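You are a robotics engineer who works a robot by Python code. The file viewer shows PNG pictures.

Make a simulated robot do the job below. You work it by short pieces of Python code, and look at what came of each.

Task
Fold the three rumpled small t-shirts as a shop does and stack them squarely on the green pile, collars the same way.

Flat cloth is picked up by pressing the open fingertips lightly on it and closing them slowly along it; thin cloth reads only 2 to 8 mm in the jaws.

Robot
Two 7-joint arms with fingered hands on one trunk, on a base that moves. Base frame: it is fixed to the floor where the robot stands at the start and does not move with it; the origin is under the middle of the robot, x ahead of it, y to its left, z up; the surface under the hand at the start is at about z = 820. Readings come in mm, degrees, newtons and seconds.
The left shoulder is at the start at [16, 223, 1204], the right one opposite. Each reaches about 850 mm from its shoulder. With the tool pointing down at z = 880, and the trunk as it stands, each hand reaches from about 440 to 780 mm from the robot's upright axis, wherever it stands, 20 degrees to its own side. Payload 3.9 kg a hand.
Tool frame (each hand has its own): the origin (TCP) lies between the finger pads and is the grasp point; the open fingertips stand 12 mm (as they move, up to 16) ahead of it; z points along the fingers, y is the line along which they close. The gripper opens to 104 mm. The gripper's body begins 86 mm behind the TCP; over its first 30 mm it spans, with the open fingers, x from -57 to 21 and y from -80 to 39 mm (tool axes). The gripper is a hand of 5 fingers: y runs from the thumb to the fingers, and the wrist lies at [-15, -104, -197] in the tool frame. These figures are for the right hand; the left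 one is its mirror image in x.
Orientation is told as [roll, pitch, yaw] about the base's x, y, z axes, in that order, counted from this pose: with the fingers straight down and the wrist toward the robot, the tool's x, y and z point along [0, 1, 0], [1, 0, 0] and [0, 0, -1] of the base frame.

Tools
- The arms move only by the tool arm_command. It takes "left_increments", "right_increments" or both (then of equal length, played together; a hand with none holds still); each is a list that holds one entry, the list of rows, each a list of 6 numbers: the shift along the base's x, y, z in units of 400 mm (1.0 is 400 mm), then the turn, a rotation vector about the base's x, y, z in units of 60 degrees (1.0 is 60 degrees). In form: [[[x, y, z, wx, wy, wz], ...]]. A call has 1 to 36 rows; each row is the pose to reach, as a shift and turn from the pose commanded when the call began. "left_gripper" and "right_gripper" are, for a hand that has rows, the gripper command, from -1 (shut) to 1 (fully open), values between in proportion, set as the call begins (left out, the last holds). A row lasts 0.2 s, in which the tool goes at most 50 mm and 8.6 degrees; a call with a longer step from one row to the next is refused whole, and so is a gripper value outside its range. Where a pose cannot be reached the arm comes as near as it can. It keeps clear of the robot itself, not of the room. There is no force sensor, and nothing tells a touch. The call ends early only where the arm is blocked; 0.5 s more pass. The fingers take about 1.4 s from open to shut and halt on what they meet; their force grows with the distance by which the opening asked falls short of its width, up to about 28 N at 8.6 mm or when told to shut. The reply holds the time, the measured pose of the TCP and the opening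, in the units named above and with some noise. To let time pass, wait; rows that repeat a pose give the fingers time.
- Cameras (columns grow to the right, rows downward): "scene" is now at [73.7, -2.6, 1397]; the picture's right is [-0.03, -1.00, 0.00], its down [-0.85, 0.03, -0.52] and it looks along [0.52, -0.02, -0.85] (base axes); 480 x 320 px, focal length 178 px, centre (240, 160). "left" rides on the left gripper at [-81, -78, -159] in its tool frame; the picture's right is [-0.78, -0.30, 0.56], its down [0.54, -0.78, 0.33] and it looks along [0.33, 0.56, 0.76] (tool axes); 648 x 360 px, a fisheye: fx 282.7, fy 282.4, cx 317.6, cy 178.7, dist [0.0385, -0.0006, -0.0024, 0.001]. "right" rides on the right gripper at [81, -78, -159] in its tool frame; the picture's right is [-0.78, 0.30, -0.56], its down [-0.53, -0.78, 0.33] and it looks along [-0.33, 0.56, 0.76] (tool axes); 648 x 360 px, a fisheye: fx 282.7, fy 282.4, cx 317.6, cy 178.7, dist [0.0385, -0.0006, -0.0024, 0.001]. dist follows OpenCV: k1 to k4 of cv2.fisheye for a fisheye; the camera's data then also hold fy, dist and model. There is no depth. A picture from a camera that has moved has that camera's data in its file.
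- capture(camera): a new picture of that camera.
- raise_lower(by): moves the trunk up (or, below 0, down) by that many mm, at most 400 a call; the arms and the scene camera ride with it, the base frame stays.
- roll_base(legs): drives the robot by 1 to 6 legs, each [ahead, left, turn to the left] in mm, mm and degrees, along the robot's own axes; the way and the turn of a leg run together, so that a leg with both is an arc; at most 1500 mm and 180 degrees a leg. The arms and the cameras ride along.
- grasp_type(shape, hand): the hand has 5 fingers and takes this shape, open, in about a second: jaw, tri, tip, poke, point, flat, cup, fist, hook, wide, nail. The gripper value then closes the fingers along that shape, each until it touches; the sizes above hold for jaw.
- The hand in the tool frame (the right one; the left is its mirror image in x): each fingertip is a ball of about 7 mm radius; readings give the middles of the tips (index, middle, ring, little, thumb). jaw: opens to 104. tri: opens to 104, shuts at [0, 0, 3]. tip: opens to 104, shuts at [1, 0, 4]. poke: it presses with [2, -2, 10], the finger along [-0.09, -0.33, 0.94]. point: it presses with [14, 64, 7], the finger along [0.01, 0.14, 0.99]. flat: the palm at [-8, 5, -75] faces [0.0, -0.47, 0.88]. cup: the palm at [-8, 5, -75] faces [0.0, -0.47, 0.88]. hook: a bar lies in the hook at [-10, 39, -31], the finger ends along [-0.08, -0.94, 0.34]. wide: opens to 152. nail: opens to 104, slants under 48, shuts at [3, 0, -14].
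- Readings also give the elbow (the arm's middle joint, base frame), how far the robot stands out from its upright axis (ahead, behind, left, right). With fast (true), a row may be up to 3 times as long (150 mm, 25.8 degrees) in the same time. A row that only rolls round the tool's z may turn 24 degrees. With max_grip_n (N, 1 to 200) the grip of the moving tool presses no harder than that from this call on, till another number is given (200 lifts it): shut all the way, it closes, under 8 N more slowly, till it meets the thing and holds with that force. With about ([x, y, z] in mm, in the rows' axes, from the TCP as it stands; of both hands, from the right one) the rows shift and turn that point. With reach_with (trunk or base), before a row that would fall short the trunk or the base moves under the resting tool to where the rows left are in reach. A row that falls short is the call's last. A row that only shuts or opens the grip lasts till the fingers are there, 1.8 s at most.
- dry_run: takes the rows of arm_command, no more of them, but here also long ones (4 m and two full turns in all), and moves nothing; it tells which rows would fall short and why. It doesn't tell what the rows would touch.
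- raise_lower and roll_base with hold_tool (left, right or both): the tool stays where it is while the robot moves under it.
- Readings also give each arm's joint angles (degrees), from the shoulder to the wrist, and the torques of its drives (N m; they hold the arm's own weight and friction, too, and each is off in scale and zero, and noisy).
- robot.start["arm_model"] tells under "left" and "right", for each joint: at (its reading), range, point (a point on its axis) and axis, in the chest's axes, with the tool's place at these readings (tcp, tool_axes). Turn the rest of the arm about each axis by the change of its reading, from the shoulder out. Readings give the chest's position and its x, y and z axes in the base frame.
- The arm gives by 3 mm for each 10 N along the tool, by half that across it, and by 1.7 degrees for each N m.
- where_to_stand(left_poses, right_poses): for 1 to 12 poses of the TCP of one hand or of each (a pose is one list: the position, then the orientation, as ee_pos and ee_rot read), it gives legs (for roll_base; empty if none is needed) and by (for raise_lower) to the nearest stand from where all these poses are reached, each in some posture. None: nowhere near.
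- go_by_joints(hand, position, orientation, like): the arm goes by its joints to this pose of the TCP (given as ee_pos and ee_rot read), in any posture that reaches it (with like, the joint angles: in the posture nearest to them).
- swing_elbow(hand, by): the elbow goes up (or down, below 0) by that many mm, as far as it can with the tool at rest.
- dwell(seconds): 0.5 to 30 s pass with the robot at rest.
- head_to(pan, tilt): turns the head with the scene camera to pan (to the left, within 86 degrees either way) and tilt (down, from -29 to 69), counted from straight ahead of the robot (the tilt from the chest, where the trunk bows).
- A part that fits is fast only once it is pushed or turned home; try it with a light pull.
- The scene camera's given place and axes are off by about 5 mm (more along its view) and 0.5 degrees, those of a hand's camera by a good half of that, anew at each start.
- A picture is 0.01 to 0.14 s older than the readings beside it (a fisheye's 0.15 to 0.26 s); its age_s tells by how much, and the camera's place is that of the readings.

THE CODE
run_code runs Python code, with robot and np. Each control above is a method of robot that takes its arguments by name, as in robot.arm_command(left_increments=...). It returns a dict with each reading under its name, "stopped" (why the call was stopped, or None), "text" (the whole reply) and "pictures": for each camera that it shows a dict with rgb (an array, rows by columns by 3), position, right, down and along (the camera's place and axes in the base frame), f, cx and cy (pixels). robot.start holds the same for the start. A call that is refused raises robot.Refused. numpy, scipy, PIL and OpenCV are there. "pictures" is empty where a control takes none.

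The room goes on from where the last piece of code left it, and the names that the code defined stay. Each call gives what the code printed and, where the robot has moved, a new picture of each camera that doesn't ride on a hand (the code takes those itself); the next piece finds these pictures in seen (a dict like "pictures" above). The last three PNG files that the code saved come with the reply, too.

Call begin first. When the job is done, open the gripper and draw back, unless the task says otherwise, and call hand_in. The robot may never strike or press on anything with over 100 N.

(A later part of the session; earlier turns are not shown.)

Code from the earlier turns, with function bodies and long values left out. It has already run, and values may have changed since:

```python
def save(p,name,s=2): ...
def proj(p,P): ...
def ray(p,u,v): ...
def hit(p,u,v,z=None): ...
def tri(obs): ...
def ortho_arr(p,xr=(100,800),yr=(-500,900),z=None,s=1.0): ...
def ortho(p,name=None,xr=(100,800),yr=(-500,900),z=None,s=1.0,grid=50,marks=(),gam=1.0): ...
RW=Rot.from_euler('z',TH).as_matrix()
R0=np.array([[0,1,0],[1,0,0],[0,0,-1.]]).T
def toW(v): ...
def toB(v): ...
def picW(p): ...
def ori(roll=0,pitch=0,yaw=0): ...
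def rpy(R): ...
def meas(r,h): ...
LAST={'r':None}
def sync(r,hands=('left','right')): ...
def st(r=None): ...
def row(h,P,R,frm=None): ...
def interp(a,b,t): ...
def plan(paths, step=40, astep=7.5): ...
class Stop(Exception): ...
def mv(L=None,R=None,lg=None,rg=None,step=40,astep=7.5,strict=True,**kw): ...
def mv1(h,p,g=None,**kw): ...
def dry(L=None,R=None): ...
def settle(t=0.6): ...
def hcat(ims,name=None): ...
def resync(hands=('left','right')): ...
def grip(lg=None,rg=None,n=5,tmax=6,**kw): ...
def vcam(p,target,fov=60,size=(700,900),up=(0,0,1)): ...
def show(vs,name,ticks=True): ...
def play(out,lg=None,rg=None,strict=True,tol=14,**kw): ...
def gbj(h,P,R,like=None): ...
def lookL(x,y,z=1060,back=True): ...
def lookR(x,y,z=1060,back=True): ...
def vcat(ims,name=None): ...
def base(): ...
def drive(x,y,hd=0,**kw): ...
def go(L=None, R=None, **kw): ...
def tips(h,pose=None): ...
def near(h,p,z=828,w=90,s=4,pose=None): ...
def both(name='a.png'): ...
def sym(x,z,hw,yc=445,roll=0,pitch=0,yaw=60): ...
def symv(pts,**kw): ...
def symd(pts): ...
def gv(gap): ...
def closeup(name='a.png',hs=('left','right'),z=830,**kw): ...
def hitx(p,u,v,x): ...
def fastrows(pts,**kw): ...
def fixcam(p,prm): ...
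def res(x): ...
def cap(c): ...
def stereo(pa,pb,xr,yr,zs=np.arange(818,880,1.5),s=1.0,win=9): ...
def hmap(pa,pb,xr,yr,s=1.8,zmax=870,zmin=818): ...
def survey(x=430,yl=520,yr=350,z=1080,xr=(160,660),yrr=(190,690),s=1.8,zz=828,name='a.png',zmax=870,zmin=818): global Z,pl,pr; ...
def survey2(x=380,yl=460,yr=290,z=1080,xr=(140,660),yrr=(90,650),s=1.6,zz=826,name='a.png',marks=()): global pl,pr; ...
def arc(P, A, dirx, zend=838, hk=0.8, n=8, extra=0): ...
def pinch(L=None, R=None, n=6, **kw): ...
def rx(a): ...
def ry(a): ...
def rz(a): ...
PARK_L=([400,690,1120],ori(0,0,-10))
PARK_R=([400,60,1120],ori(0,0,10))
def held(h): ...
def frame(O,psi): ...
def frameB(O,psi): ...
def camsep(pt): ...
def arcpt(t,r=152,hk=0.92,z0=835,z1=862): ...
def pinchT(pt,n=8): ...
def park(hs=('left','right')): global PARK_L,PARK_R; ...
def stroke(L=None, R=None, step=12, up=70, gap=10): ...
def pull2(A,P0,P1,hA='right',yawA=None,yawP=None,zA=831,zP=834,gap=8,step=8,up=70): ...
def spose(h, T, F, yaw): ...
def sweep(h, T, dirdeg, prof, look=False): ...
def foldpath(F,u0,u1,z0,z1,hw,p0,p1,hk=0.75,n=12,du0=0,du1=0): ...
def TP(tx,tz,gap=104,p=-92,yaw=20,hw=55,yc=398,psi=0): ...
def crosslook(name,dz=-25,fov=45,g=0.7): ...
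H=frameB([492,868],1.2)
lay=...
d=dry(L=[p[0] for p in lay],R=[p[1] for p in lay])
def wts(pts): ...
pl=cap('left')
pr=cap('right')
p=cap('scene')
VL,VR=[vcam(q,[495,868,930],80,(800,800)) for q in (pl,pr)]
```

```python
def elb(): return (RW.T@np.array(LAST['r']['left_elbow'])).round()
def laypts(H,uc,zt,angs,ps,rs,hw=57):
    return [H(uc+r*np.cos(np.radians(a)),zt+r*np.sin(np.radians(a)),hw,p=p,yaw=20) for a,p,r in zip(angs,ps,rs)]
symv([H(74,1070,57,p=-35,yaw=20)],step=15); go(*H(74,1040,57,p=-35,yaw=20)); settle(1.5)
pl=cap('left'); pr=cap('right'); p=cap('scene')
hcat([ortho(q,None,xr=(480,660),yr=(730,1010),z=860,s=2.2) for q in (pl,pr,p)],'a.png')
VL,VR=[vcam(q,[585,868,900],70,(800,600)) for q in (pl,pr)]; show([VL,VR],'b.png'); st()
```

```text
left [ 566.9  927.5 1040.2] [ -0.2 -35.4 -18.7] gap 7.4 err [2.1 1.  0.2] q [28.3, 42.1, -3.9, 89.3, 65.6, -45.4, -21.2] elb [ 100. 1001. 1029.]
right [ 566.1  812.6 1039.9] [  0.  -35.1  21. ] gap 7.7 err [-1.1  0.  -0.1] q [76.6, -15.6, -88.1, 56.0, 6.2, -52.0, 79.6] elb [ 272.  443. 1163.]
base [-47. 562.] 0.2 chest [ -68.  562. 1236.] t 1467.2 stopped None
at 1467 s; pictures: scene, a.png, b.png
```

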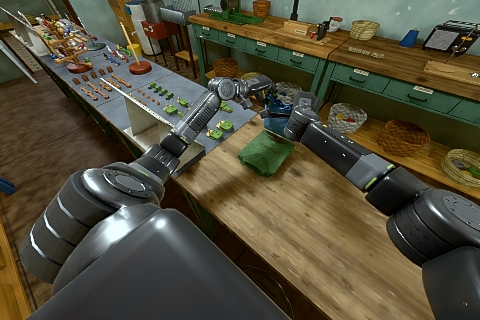

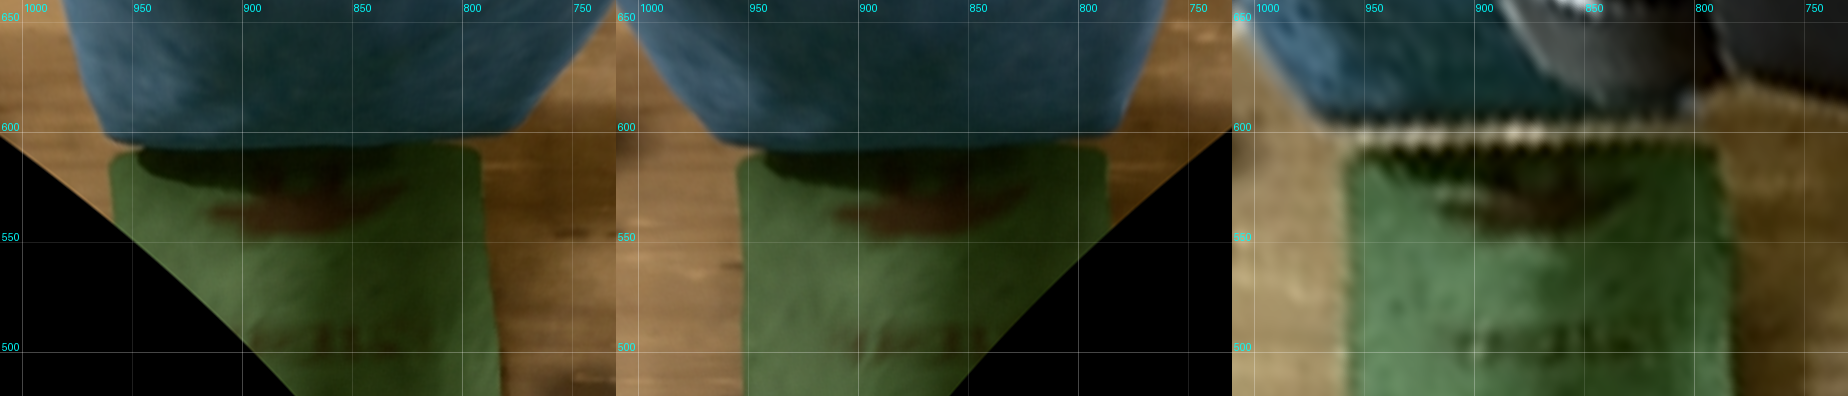

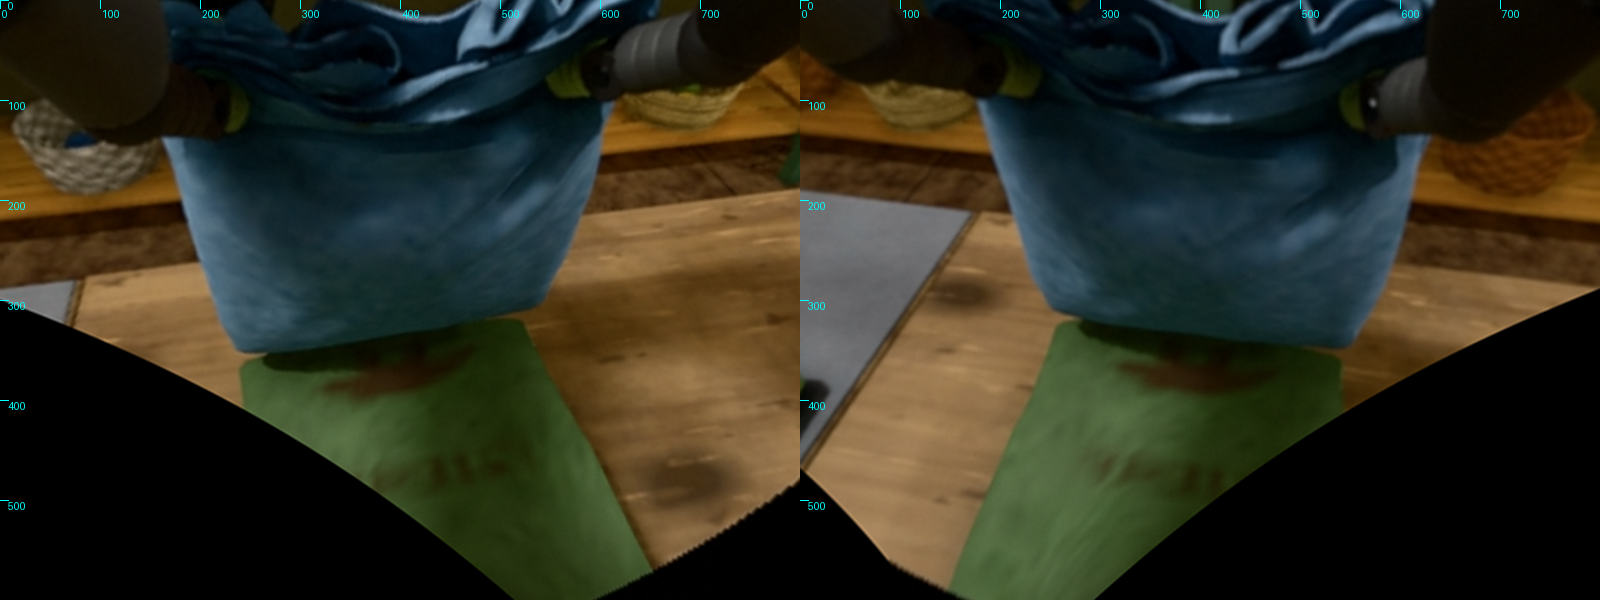

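```python
H=frameB([492,869.5],1.6)
symv([H(72,1019,57,p=-35,yaw=20)],step=8)
lp=laypts(H,95,857,[108,120,132,144,155,164,171],[-38,-42,-46,-50,-54,-57,-60],[162,160,159,159,161,164,167])
print([np.round(p[0][0]) for p in lp]); symd(lp)
symv(lp[:4],step=12); print(elb())
if elb()[1]>1030:
    r=robot.swing_elbow(hand='left',by=-50); LAST['r']=r; print(elb())
p=cap('scene'); save(p,'c.png',3)
symv(lp[4:],step=12); print(elb()); settle(0.8); st()
p=cap('scene'); pl=cap('left'); pr=cap('right')
ortho(p,'a.png',xr=(330,660),yr=(730,1010),z=875,s=2.4)
VL,VR=[vcam(q,[420,868,865],70,(800,600)) for q in (pl,pr)]; show([VL,VR],'b.png')
```

```text
[array([ 535.,  928., 1011.]), array([505., 927., 996.]), array([479., 926., 975.]), array([457., 926., 950.]), array([440., 925., 925.]), array([428., 925., 902.]), array([420., 925., 883.])]
['every row is in reach']
[-39. 959. 955.]
[-51. 867. 917.]
left [422.9 926.6 883.5] [  0.1 -60.2 -18.8] gap 7.4 err [2.4 2.1 0.4] q [-6.1, 13.4, 27.6, 88.1, 116.1, -47.0, -98.9] elb [-49. 869. 918.]
right [420.9 811.5 885.3] [  0.  -60.1  21.4] gap 6.4 err [-2.8  0.9  2.2] q [39.6, -13.5, -94.7, 59.3, -64.1, -64.6, 111.6] elb [168. 432. 990.]
base [-47. 562.] 0.2 chest [ -70.  561. 1235.] t 1475.2 stopped None
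at 1475 s; pictures: scene, c.png, a.png, b.png
```

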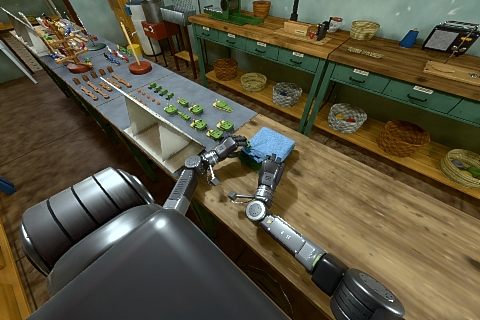

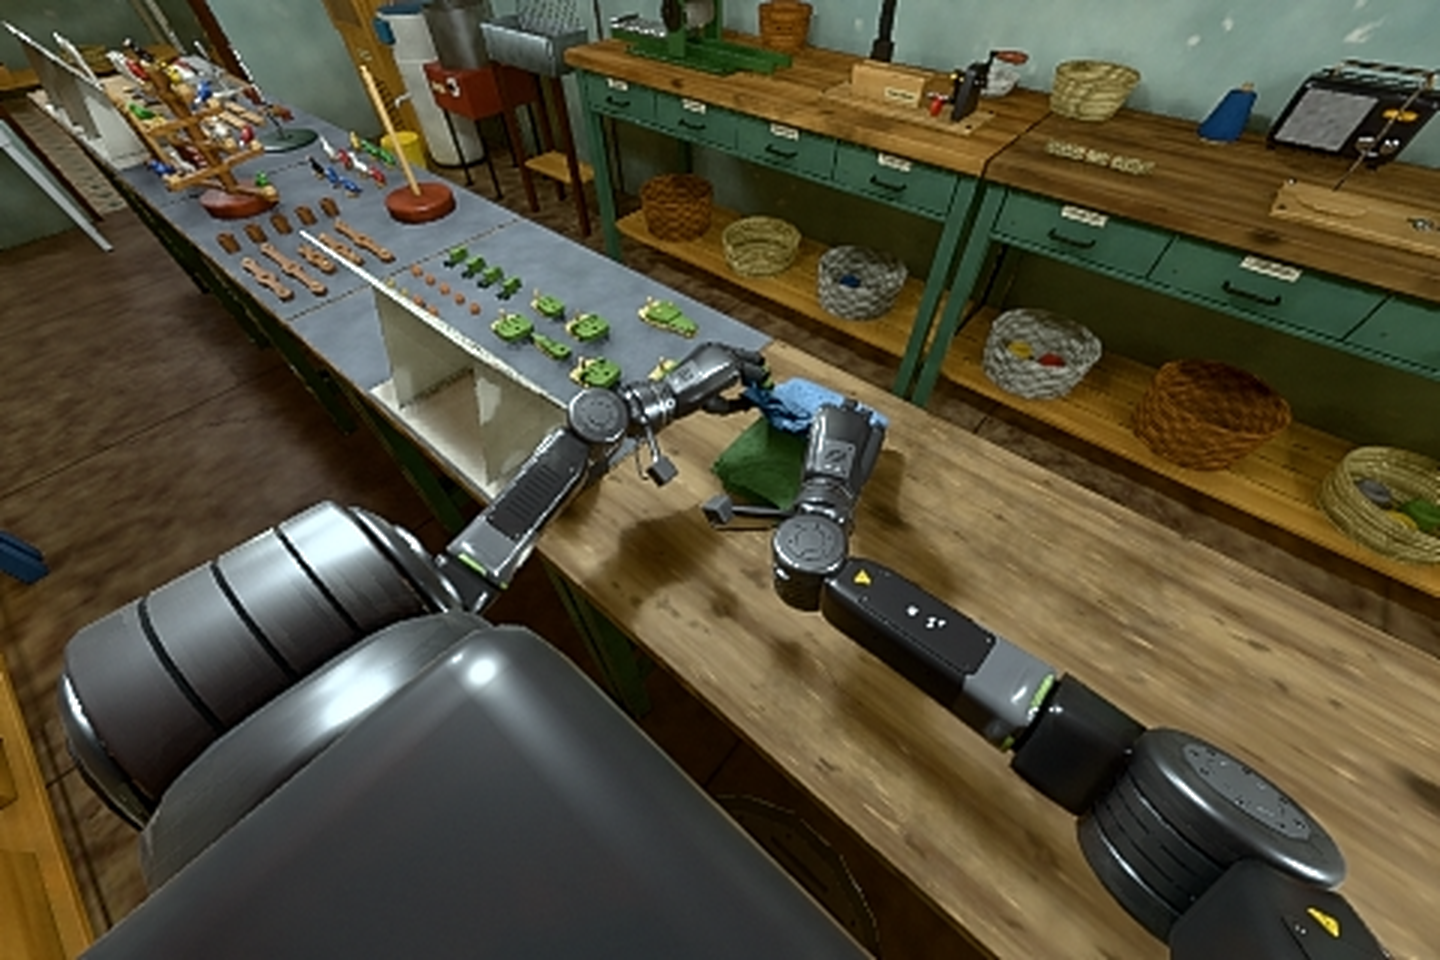

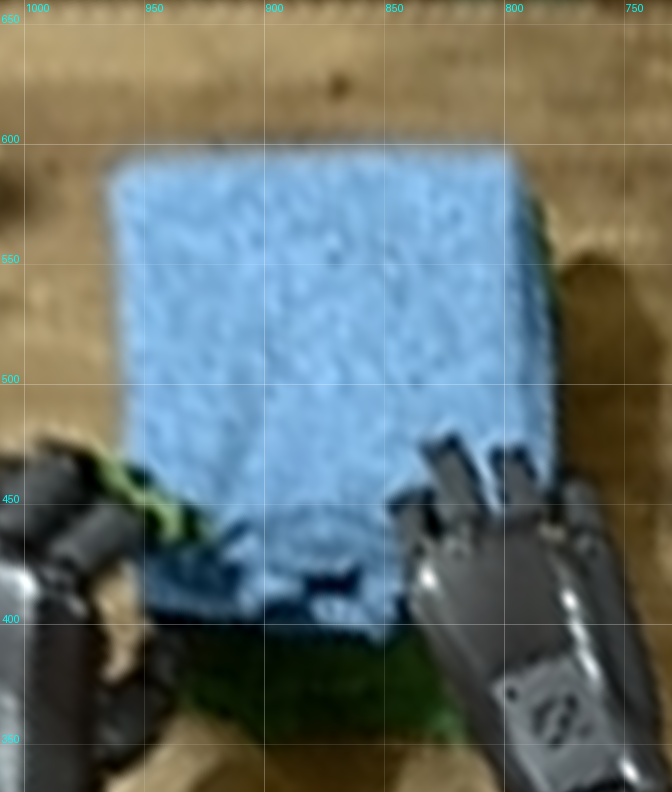

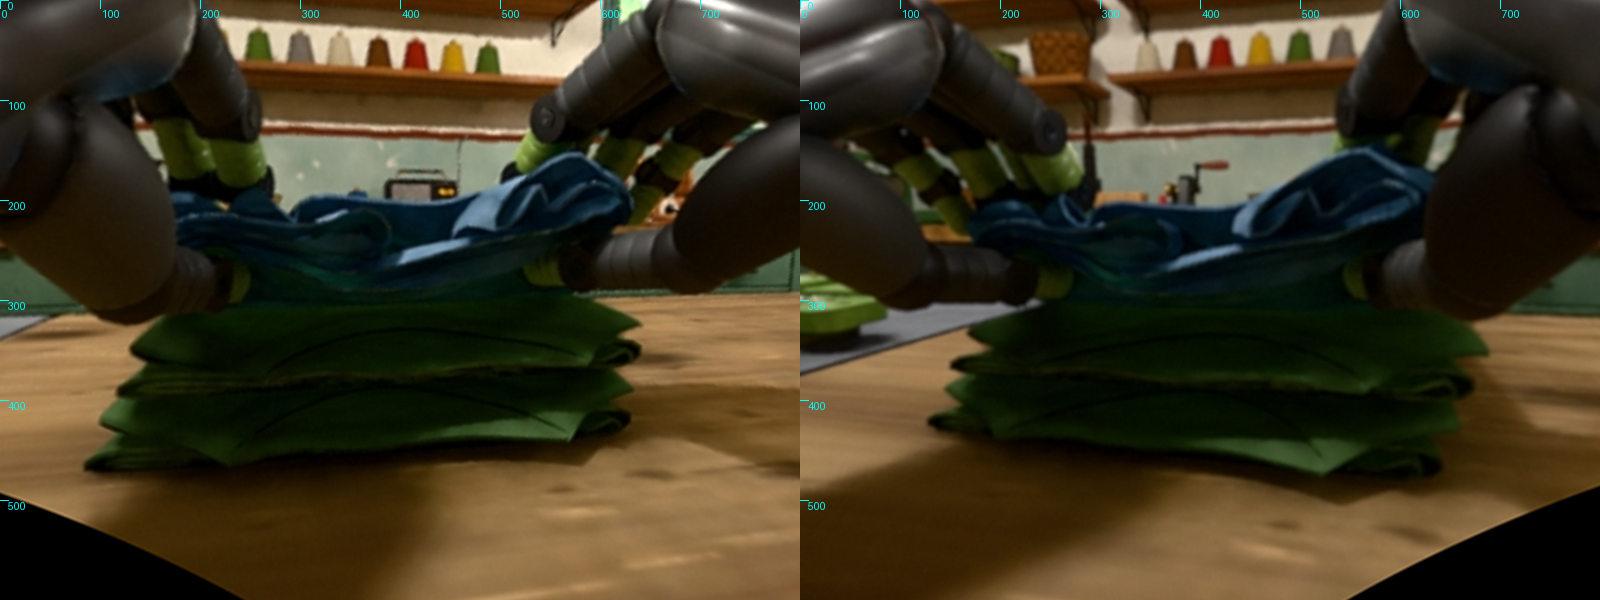

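```python
def TH(Hf,u,tz,gap,p=-60,hw=57,yaw=20):
    out=[]
    for P,R in Hf(u,0,hw,p=p,yaw=yaw):
        T=np.array([P[0],P[1],tz]); out.append((T-R@np.array([0,-(gap/2+8),2]),R))
    return tuple(out)
print(np.round(tips('left')[4]),np.round(tips('right')[4]))
rel=[TH(H,-74,869,16),TH(H,-74,869,28),TH(H,-74,869,40)]
out=[TH(H,-100,868,40,hw=62),TH(H,-135,866,40,hw=70),TH(H,-140,900,40,hw=72,p=-56),TH(H,-110,960,40,hw=75,p=-45)]
symd(rel+out)
for q,g in zip(rel,(16,28,40)): mv(*q,lg=gv(g),rg=gv(g),step=2.1)
settle(0.5)
symv(out[:2],step=9); print(elb())
pl=cap('left'); pr=cap('right')
VL,VR=[vcam(q,[420,868,865],60,(800,600)) for q in (pl,pr)]; show([VL,VR],'b.png')
symv(out[2:],step=15); print(elb()); st()
```

```text
[418. 924. 875.] [422. 812. 877.]
['every row is in reach']
[-95. 863. 924.]
[ -98. 1007. 1006.]
left [399.4 938.  981.5] [ -0.1 -45.3 -18.6] gap 40.8 err [2.  2.4 0.3] q [-20.4, 42.0, 21.5, 113.3, 91.7, -25.4, -44.9] elb [ -98. 1007. 1006.]
right [399.5 799.8 979.8] [ -0.1 -45.   21.5] gap 40.8 err [-1.7  1.6 -1.4] q [48.6, -8.2, -86.7, 89.2, -31.3, -73.4, 80.0] elb [ 212.  403. 1021.]
base [-47. 562.] 0.2 chest [ -71.  562. 1237.] t 1483.4 stopped None
at 1483 s; pictures: scene, b.png
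```

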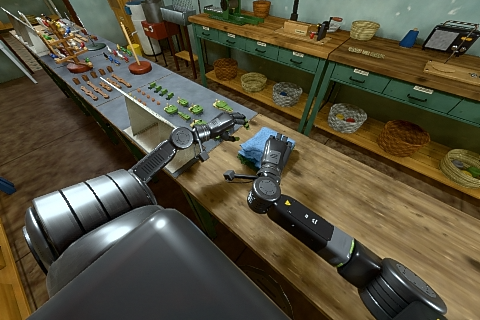

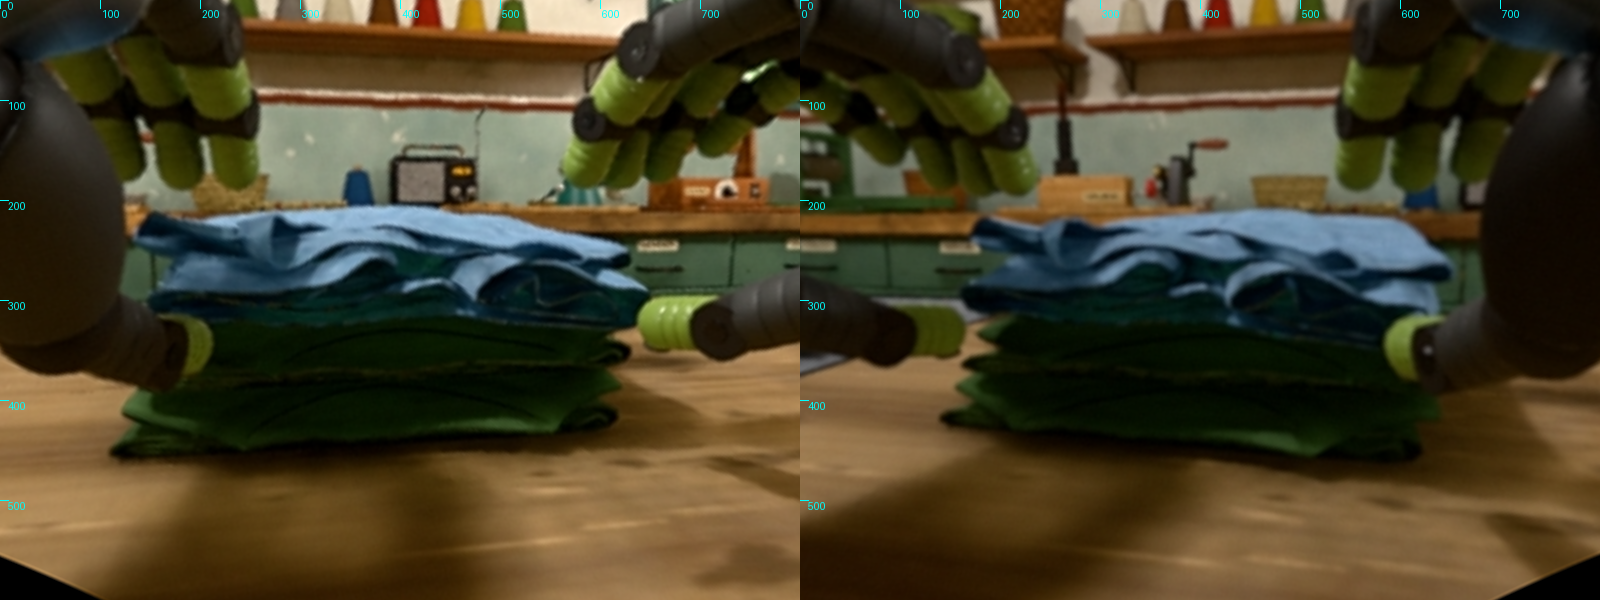

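```python
Fp=frame([492,868],1.2)
pts=[Fp(-60,1030,80,p=-25,roll=0,yaw=20),Fp(-20,1060,85,p=-5,roll=0,yaw=20)]
print([camsep(p) for p in pts]); symd(pts)
symv(pts[:1]); print(elb())
r=robot.swing_elbow(hand='left',by=-60); LAST['r']=r; print(elb())
symv(pts[1:]); print(elb()); settle(0.8)
pl=cap('left'); pr=cap('right'); p=cap('scene'); print(pl['position'],pr['position'])
hcat([ortho(q,None,xr=(330,660),yr=(730,1010),z=875,s=2.2) for q in (pl,pr,p)],'a.png')
```

```text
[61, 71]
['every row is in reach']
[ -12. 1072. 1082.]
[   2. 1036. 1025.]
[ 106. 1046. 1092.]
[ 352.44378889  906.01291583 1216.7806306 ] [ 353.07593097  832.28171205 1213.31945817]
at 1488 s; pictures: scene, a.png
```

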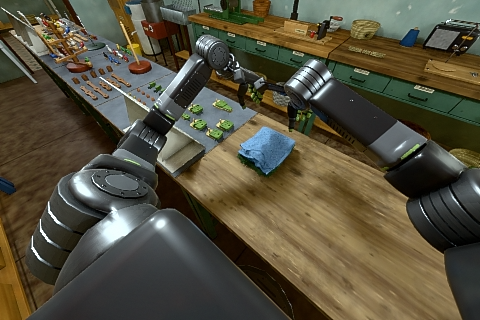

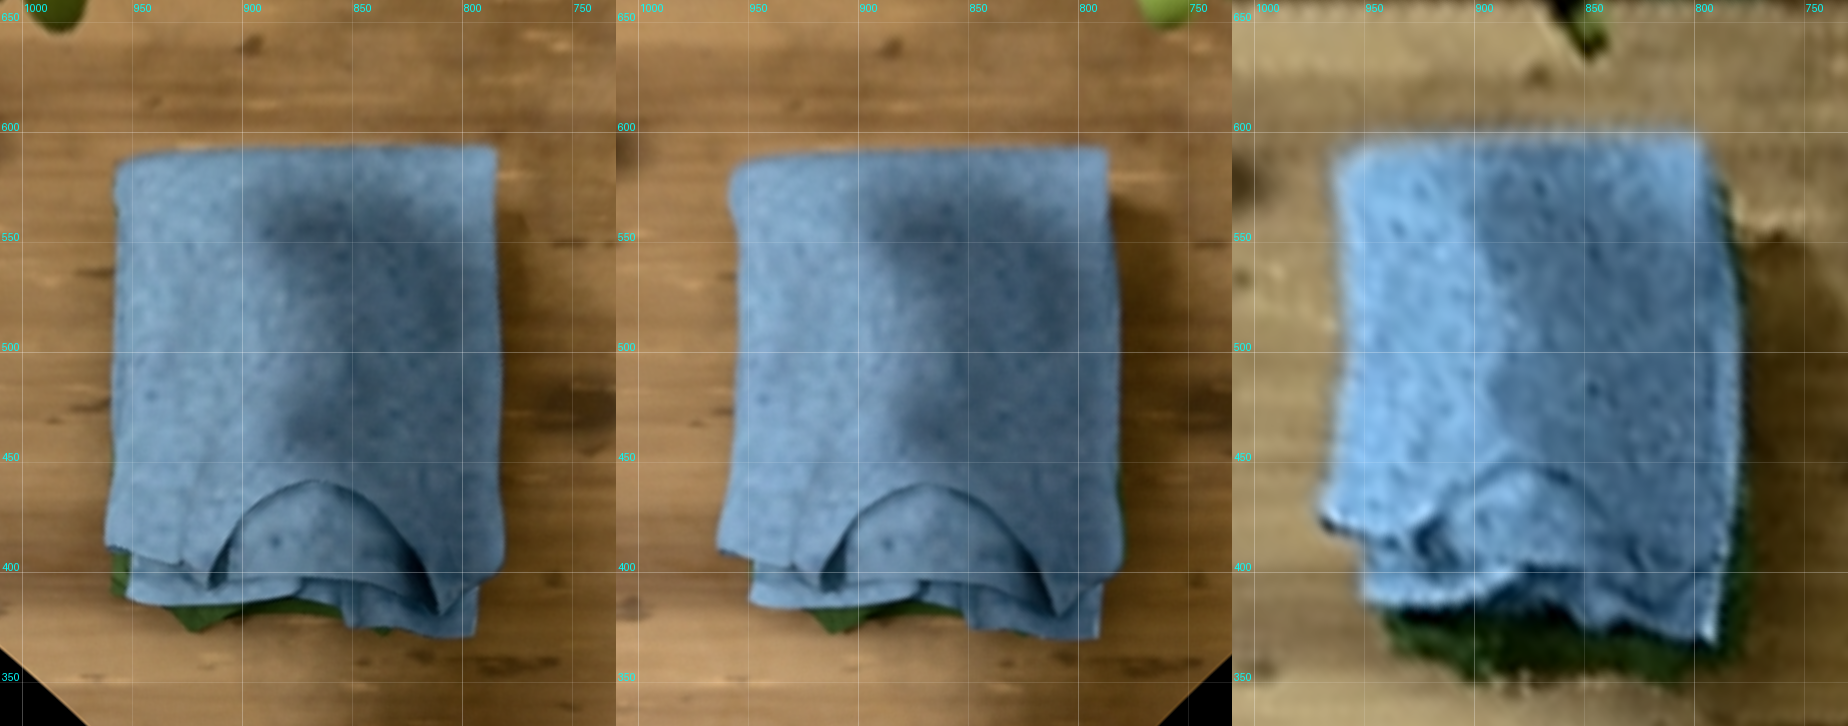

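```python
Fq=frame([492,600],0)
symv([frame([492,740],0)(-10,1070,110,p=-5,roll=0,yaw=20),Fq(-10,1070,150,p=0,roll=0,yaw=15)]); print(elb())
r=robot.head_to(pan=0,tilt=62); LAST['r']=r
drive(-40,100,0)
park(); st()
p=cap('scene'); save(p,'a.png',3)
```

```text
[ 206.  949. 1078.]
base [-31.2  87.8   0.5]
left [ 421.8  408.  1120.1] [  0.2  -0.3 -10.2] gap 40.6 err [3.  0.2 0.1] q [47.5, 52.2, -14.7, 114.3, 60.5, -99.9, 21.2] elb [ 135.  567. 1111.]
right [ 419.4 -231.6 1116.3] [-0.1  0.1 10. ] gap 40.5 err [ 0.5  0.6 -3.7] q [85.1, 74.2, -68.9, 115.4, 76.2, -73.5, 32.3] elb [  90. -443. 1234.]
base [-31.  88.] 0.5 chest [ -62.   86. 1237.] t 1498.4 stopped None
at 1498 s; pictures: scene, a.png
```

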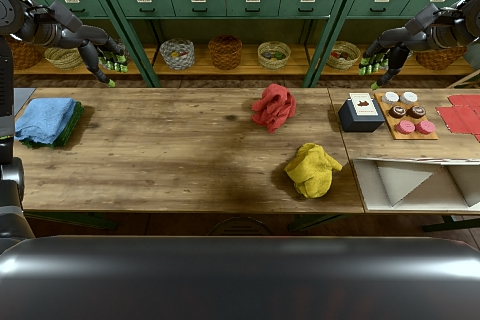

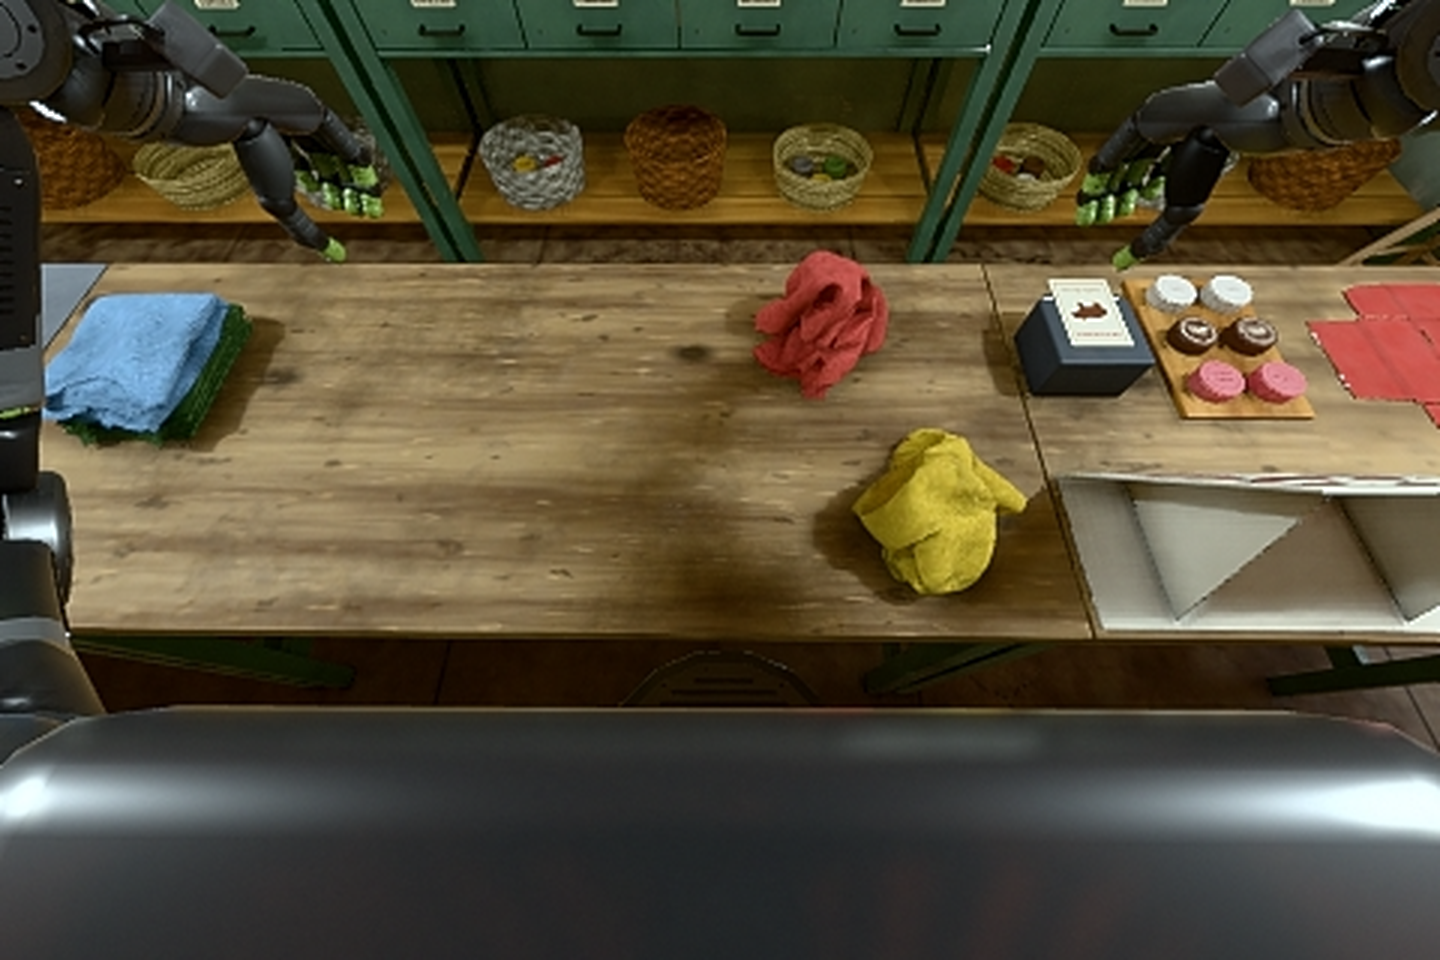

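```python
r=robot.swing_elbow(hand='left',by=80); LAST['r']=r
T=[580,-30,860]
mv(R=([560,-110,1030],ori(0,15,0))); settle(); a=cap('right')
mv(R=([470,-130,980],ori(0,-10,20))); settle(); b=cap('right')
mv(R=PARK_R)
mv(L=([520,130,1000],ori(0,10,-35)),strict=False); settle(); c=cap('left')
mv(L=([430,30,960],ori(0,-20,-10)),strict=False); settle(); d=cap('left')
mv(L=PARK_L)
V=[vcam(q,T,48,(800,700)) for q in (a,b,c,d)]
print([q['position'].round() for q in (a,b,c,d)])
show(V[:2],'a.png'); show(V[2:],'b.png')
```

```text
[array([ 526.,  -29., 1206.]), array([ 340.,  -92., 1127.]), array([ 435.,   91., 1176.]), array([ 287.,  -27., 1086.])]
at 1515 s; pictures: scene, a.png, b.png
```

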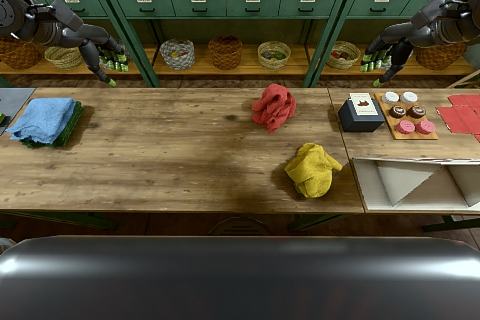

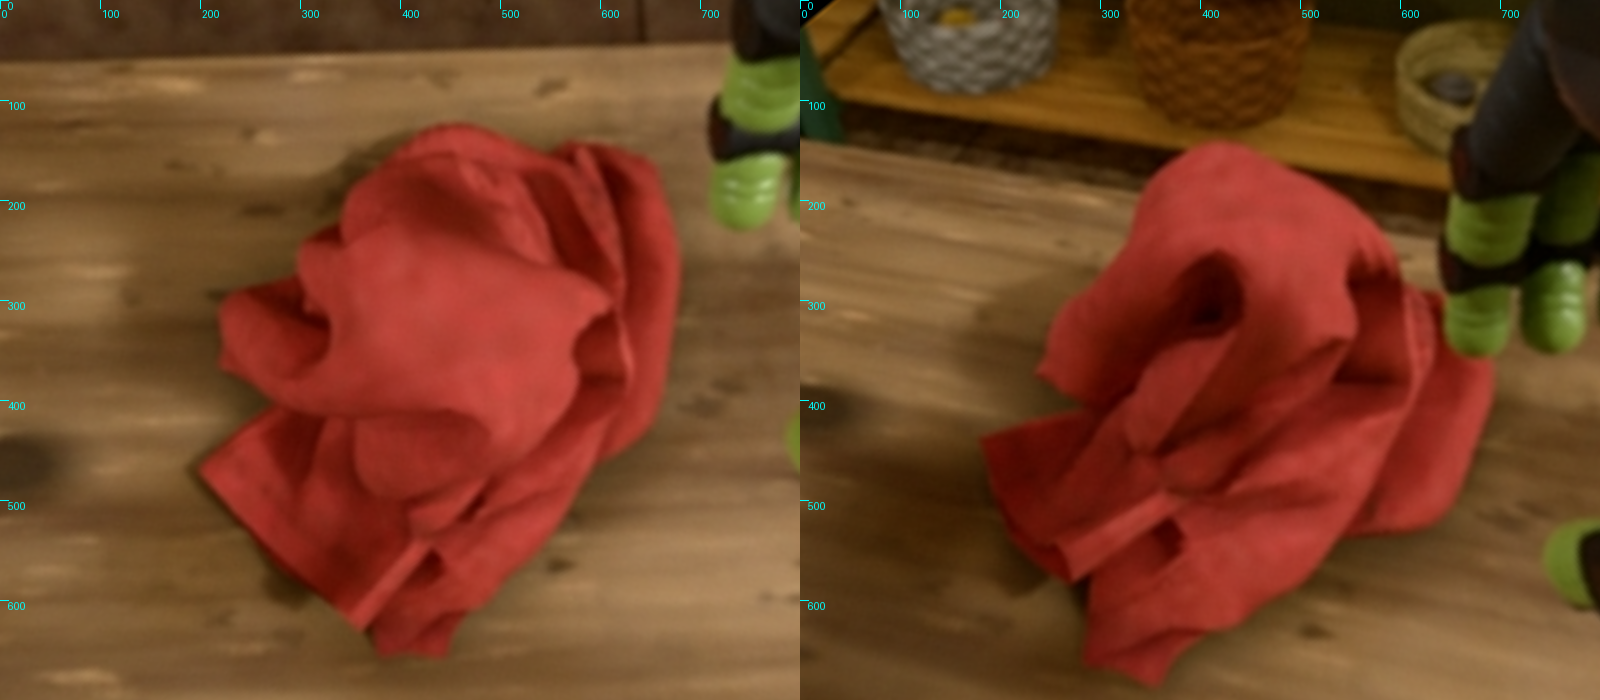

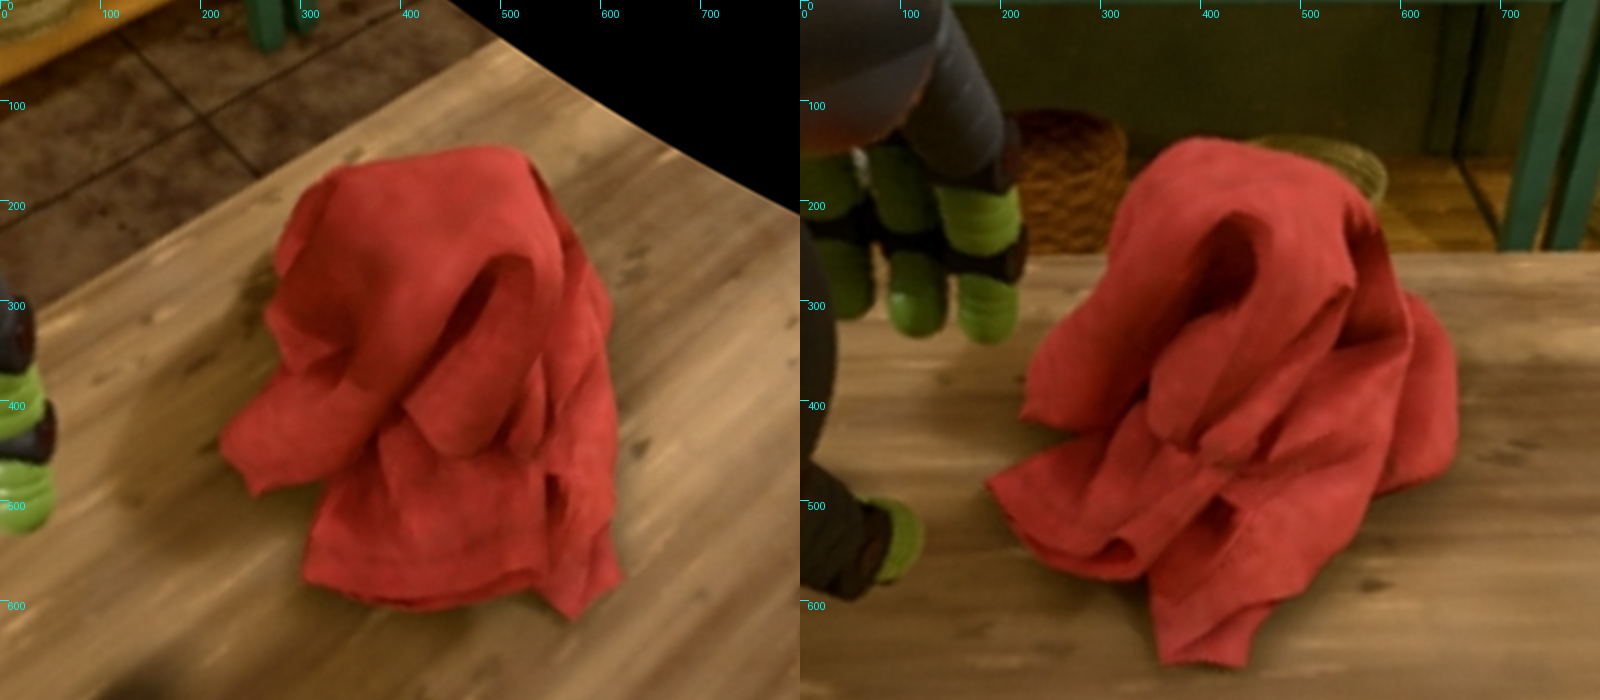

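```python
print(tri([(V[0],200,468),(V[1],182,438),(V[2],303,580),(V[3],186,483)]))
print(tri([(V[0],362,630),(V[1],272,582),(V[2],540,580),(V[3],338,568)]))
print('near tip',tri([(V[0],382,655),(V[1],286,660),(V[2],573,618),(V[3],362,660)]))
print('near tip2',tri([(V[0],447,656),(V[1],355,686),(V[2],622,577),(V[3],445,666)]))
print('left tip',tri([(V[0],222,370),(V[1],236,375),(V[2],256,497),(V[3],220,417)]))
ortho(a,'a.png',xr=(420,720),yr=(-160,120),z=835,s=3)
```

```text
(array([537.92286281,  54.38635853, 827.07520108]), [np.float64(0.7795781107374491), np.float64(1.0992284061057367), np.float64(0.8224984996835816), np.float64(1.0822867847446935)])
(array([474.83240375, -11.01975174, 850.40736751]), [np.float64(2.1722363860998612), np.float64(1.7216250788084255), np.float64(1.5343189596199085), np.float64(2.6352689919767203)])
near tip (array([460.13956678, -18.38846084, 822.44489639]), [np.float64(1.4053417305815321), np.float64(1.2983824013808474), np.float64(0.6764076211816249), np.float64(2.4394114886714027)])
near tip2 (array([458.6444527 , -45.18855983, 820.90327462]), [np.float64(1.2681342250810212), np.float64(0.7112657038236236), np.float64(1.2296157881880856), np.float64(1.6822721171679802)])
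left tip (array([579.73122645,  47.27824353, 823.47625965]), [np.float64(1.0004552498788888), np.float64(1.1136084694934543), np.float64(0.7205959181115166), np.float64(1.3032926992354117)])
at 1515 s; pictures: a.png
```

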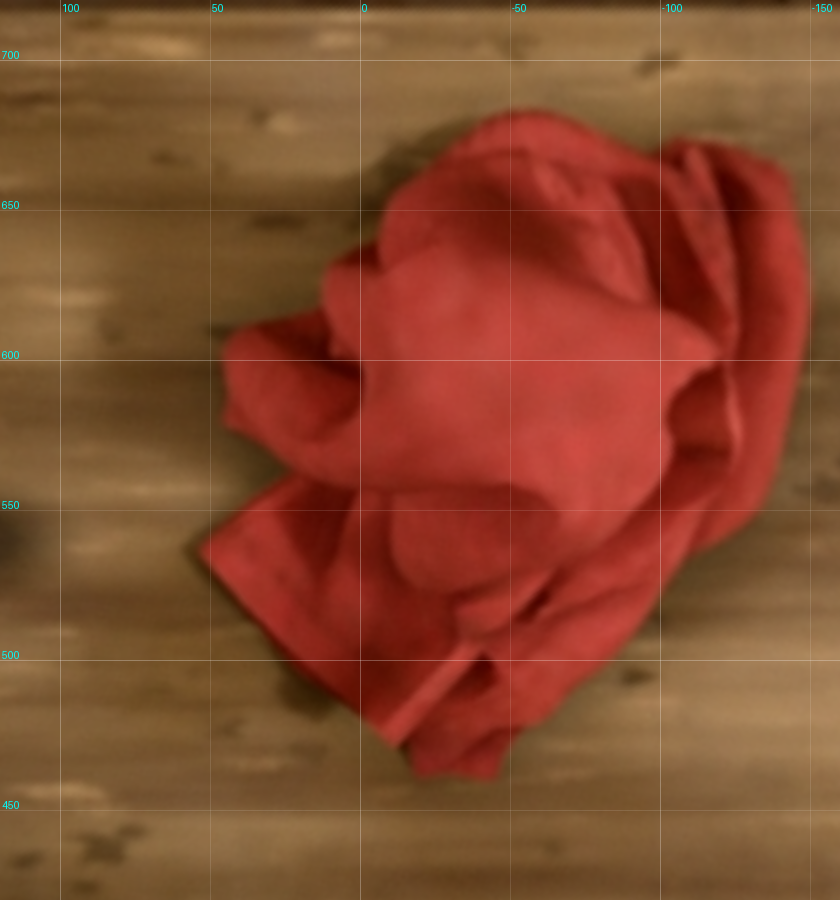

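```python
Rg=rz(-44)@ry(-8)@R0
P=np.array([528,25.])
mv(L=([P[0]-10,P[1]+10,960],Rg),lg=gv(34)); go(L=([P[0]-4,P[1]+4,875],Rg))
mv(L=([P[0],P[1],832],None),step=10); settle(0.5)
closeup('a.png',hs=('left',),z=828,w=100,s=3.5)
pinch(L=[P[0]+2,P[1]-2,831],n=4); print(held('left'))
mv(L=([P[0]-15,P[1]+15,900],None),step=15); settle(); print(held('left')); st()
```

```text
gaps 4.7 40.5 t 1526.3
10.3
10.3
left [514.8  41.3 897.6] [ -0.5  -7.8 -44.3] gap 4.6 err [ 1.8  1.3 -2.4] q [55.3, 15.4, -64.7, 79.7, 45.6, -51.9, 12.5] elb [ 241.  380. 1055.]
right [ 420.5 -233.7 1123.5] [ 0.1  0.  10.2] gap 40.5 err [ 1.7 -1.5  3.5] q [86.1, 73.8, -68.5, 114.7, 77.1, -74.5, 31.6] elb [  92. -445. 1237.]
base [-31.  88.] 0.5 chest [ -61.   85. 1235.] t 1528.3 stopped None
at 1528 s; pictures: scene, a.png
```

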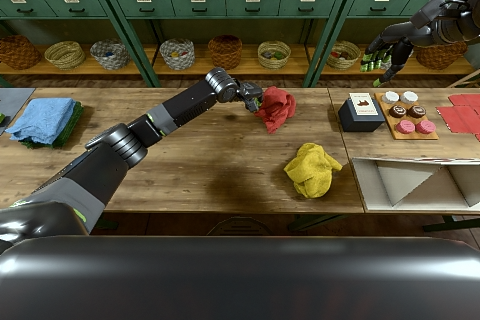

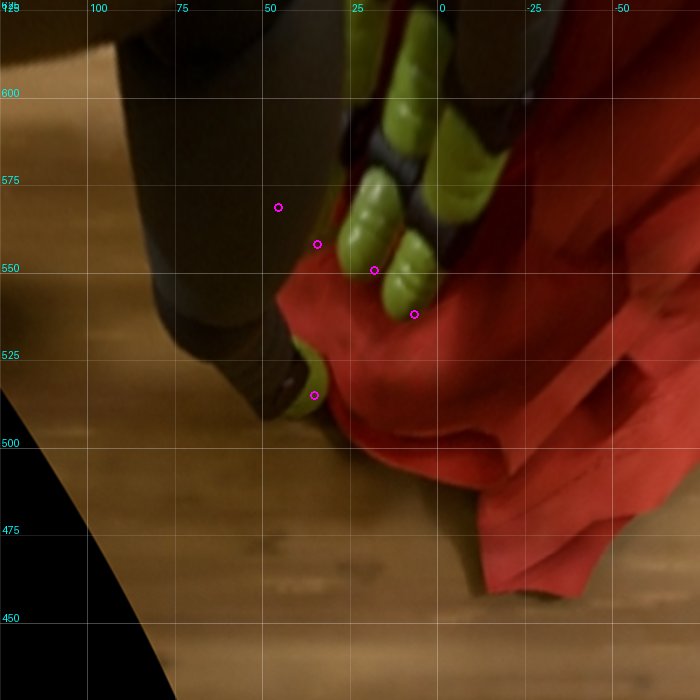

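```python
pth=[([500,60,1000],rz(-40)@ry(-15)@R0),([480,90,1200],rz(-30)@ry(-35)@R0),([460,110,1400],rz(-25)@ry(-55)@R0)]
print(dry(L=pth)['text'][:150])
mv(L=pth,step=30); settle(1.0); print(held('left'))
drive(-80,380,0); settle(1.5); st()
r=robot.head_to(pan=0,tilt=35); LAST['r']=r
p=cap('scene'); save(p,'a.png',3)
```

```text
every row is in reach
left fingertips at the last pose, as now bent (base frame): [[458.0, 138.0, 1403.0], [463.0, 154.0, 1403.0], [464.0, 172.0, 1401
10.3
base [-79.7 383.3   0.4]
left [ 413.5  403.8 1397.6] [  0.1 -54.9 -25.4] gap 4.5 err [0. 0. 0.] q [82.3, 23.0, -39.0, 118.0, 29.2, -77.3, 43.9] elb [ 233.  723. 1209.]
right [ 372.7   58.5 1123.4] [ 0.1  0.  10.1] gap 40.5 err [-0.  -0.1 -0.1] q [86.1, 73.8, -68.5, 114.6, 77.1, -74.4, 31.5] elb [  41. -151. 1236.]
base [-80. 383.] 0.4 chest [-108.  379. 1236.] t 1538.3 stopped None
at 1540 s; pictures: scene, a.png
```

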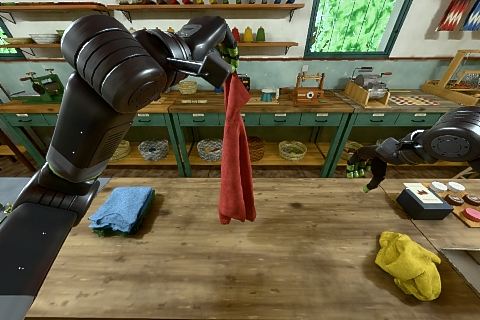

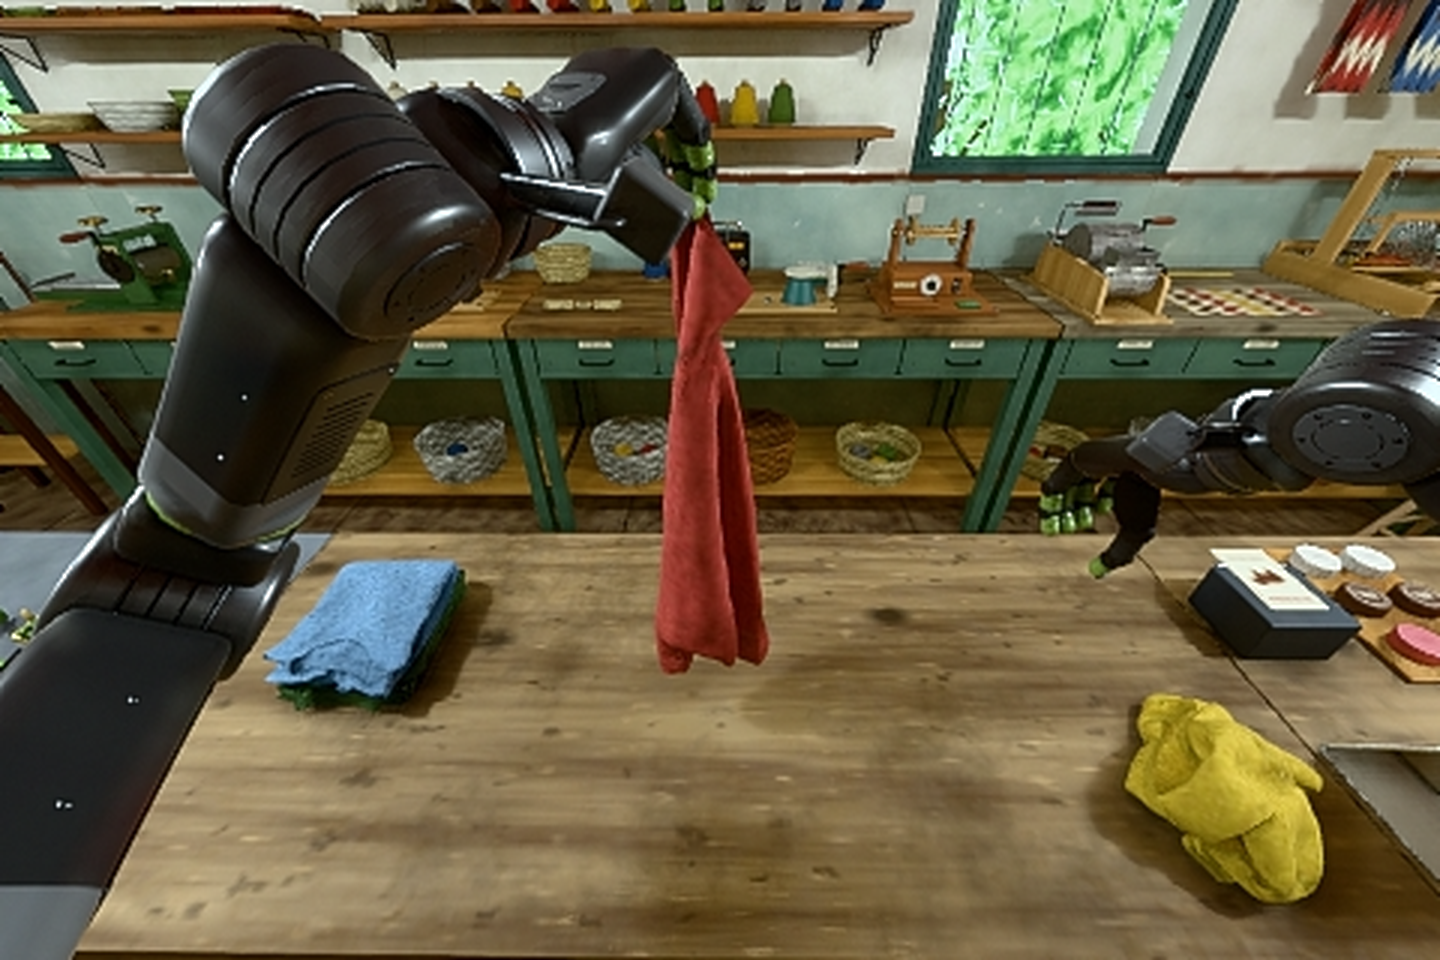

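```python
Rs=rz(75)@ry(-35)@R0
print(dry(R=([440,180,1130],Rs))['text'][:150])
mv(R=([440,180,1130],Rs)); settle(1); a=cap('right'); print(a['position'])
mv(R=([520,200,1130],rz(100)@ry(-30)@R0),strict=False); settle(1); b=cap('right'); print(b['position'])
p=cap('scene')
V=[vcam(q,[425,400,1130],45,(560,1000)) for q in (a,b)]+[vcam(p,[425,400,1130],36,(560,1000))]
show(V,'a.png')
```

```text
every row is in reach
right fingertips at the last pose, as now bent (base frame): [[423.0, 241.0, 1142.0], [439.0, 238.0, 1142.0], [456.0, 233.0, 114
[ 318.48496496   47.44978212 1214.44943406]
NOTE ['right hand out of reach, approached as far as the arm can: row 4 (row 4: the arm is stretched; short by 12.0 mm and 3.0 degrees)']
[ 446.61356436   36.44653174 1226.93008197]
at 1547 s; pictures: scene, a.png
```

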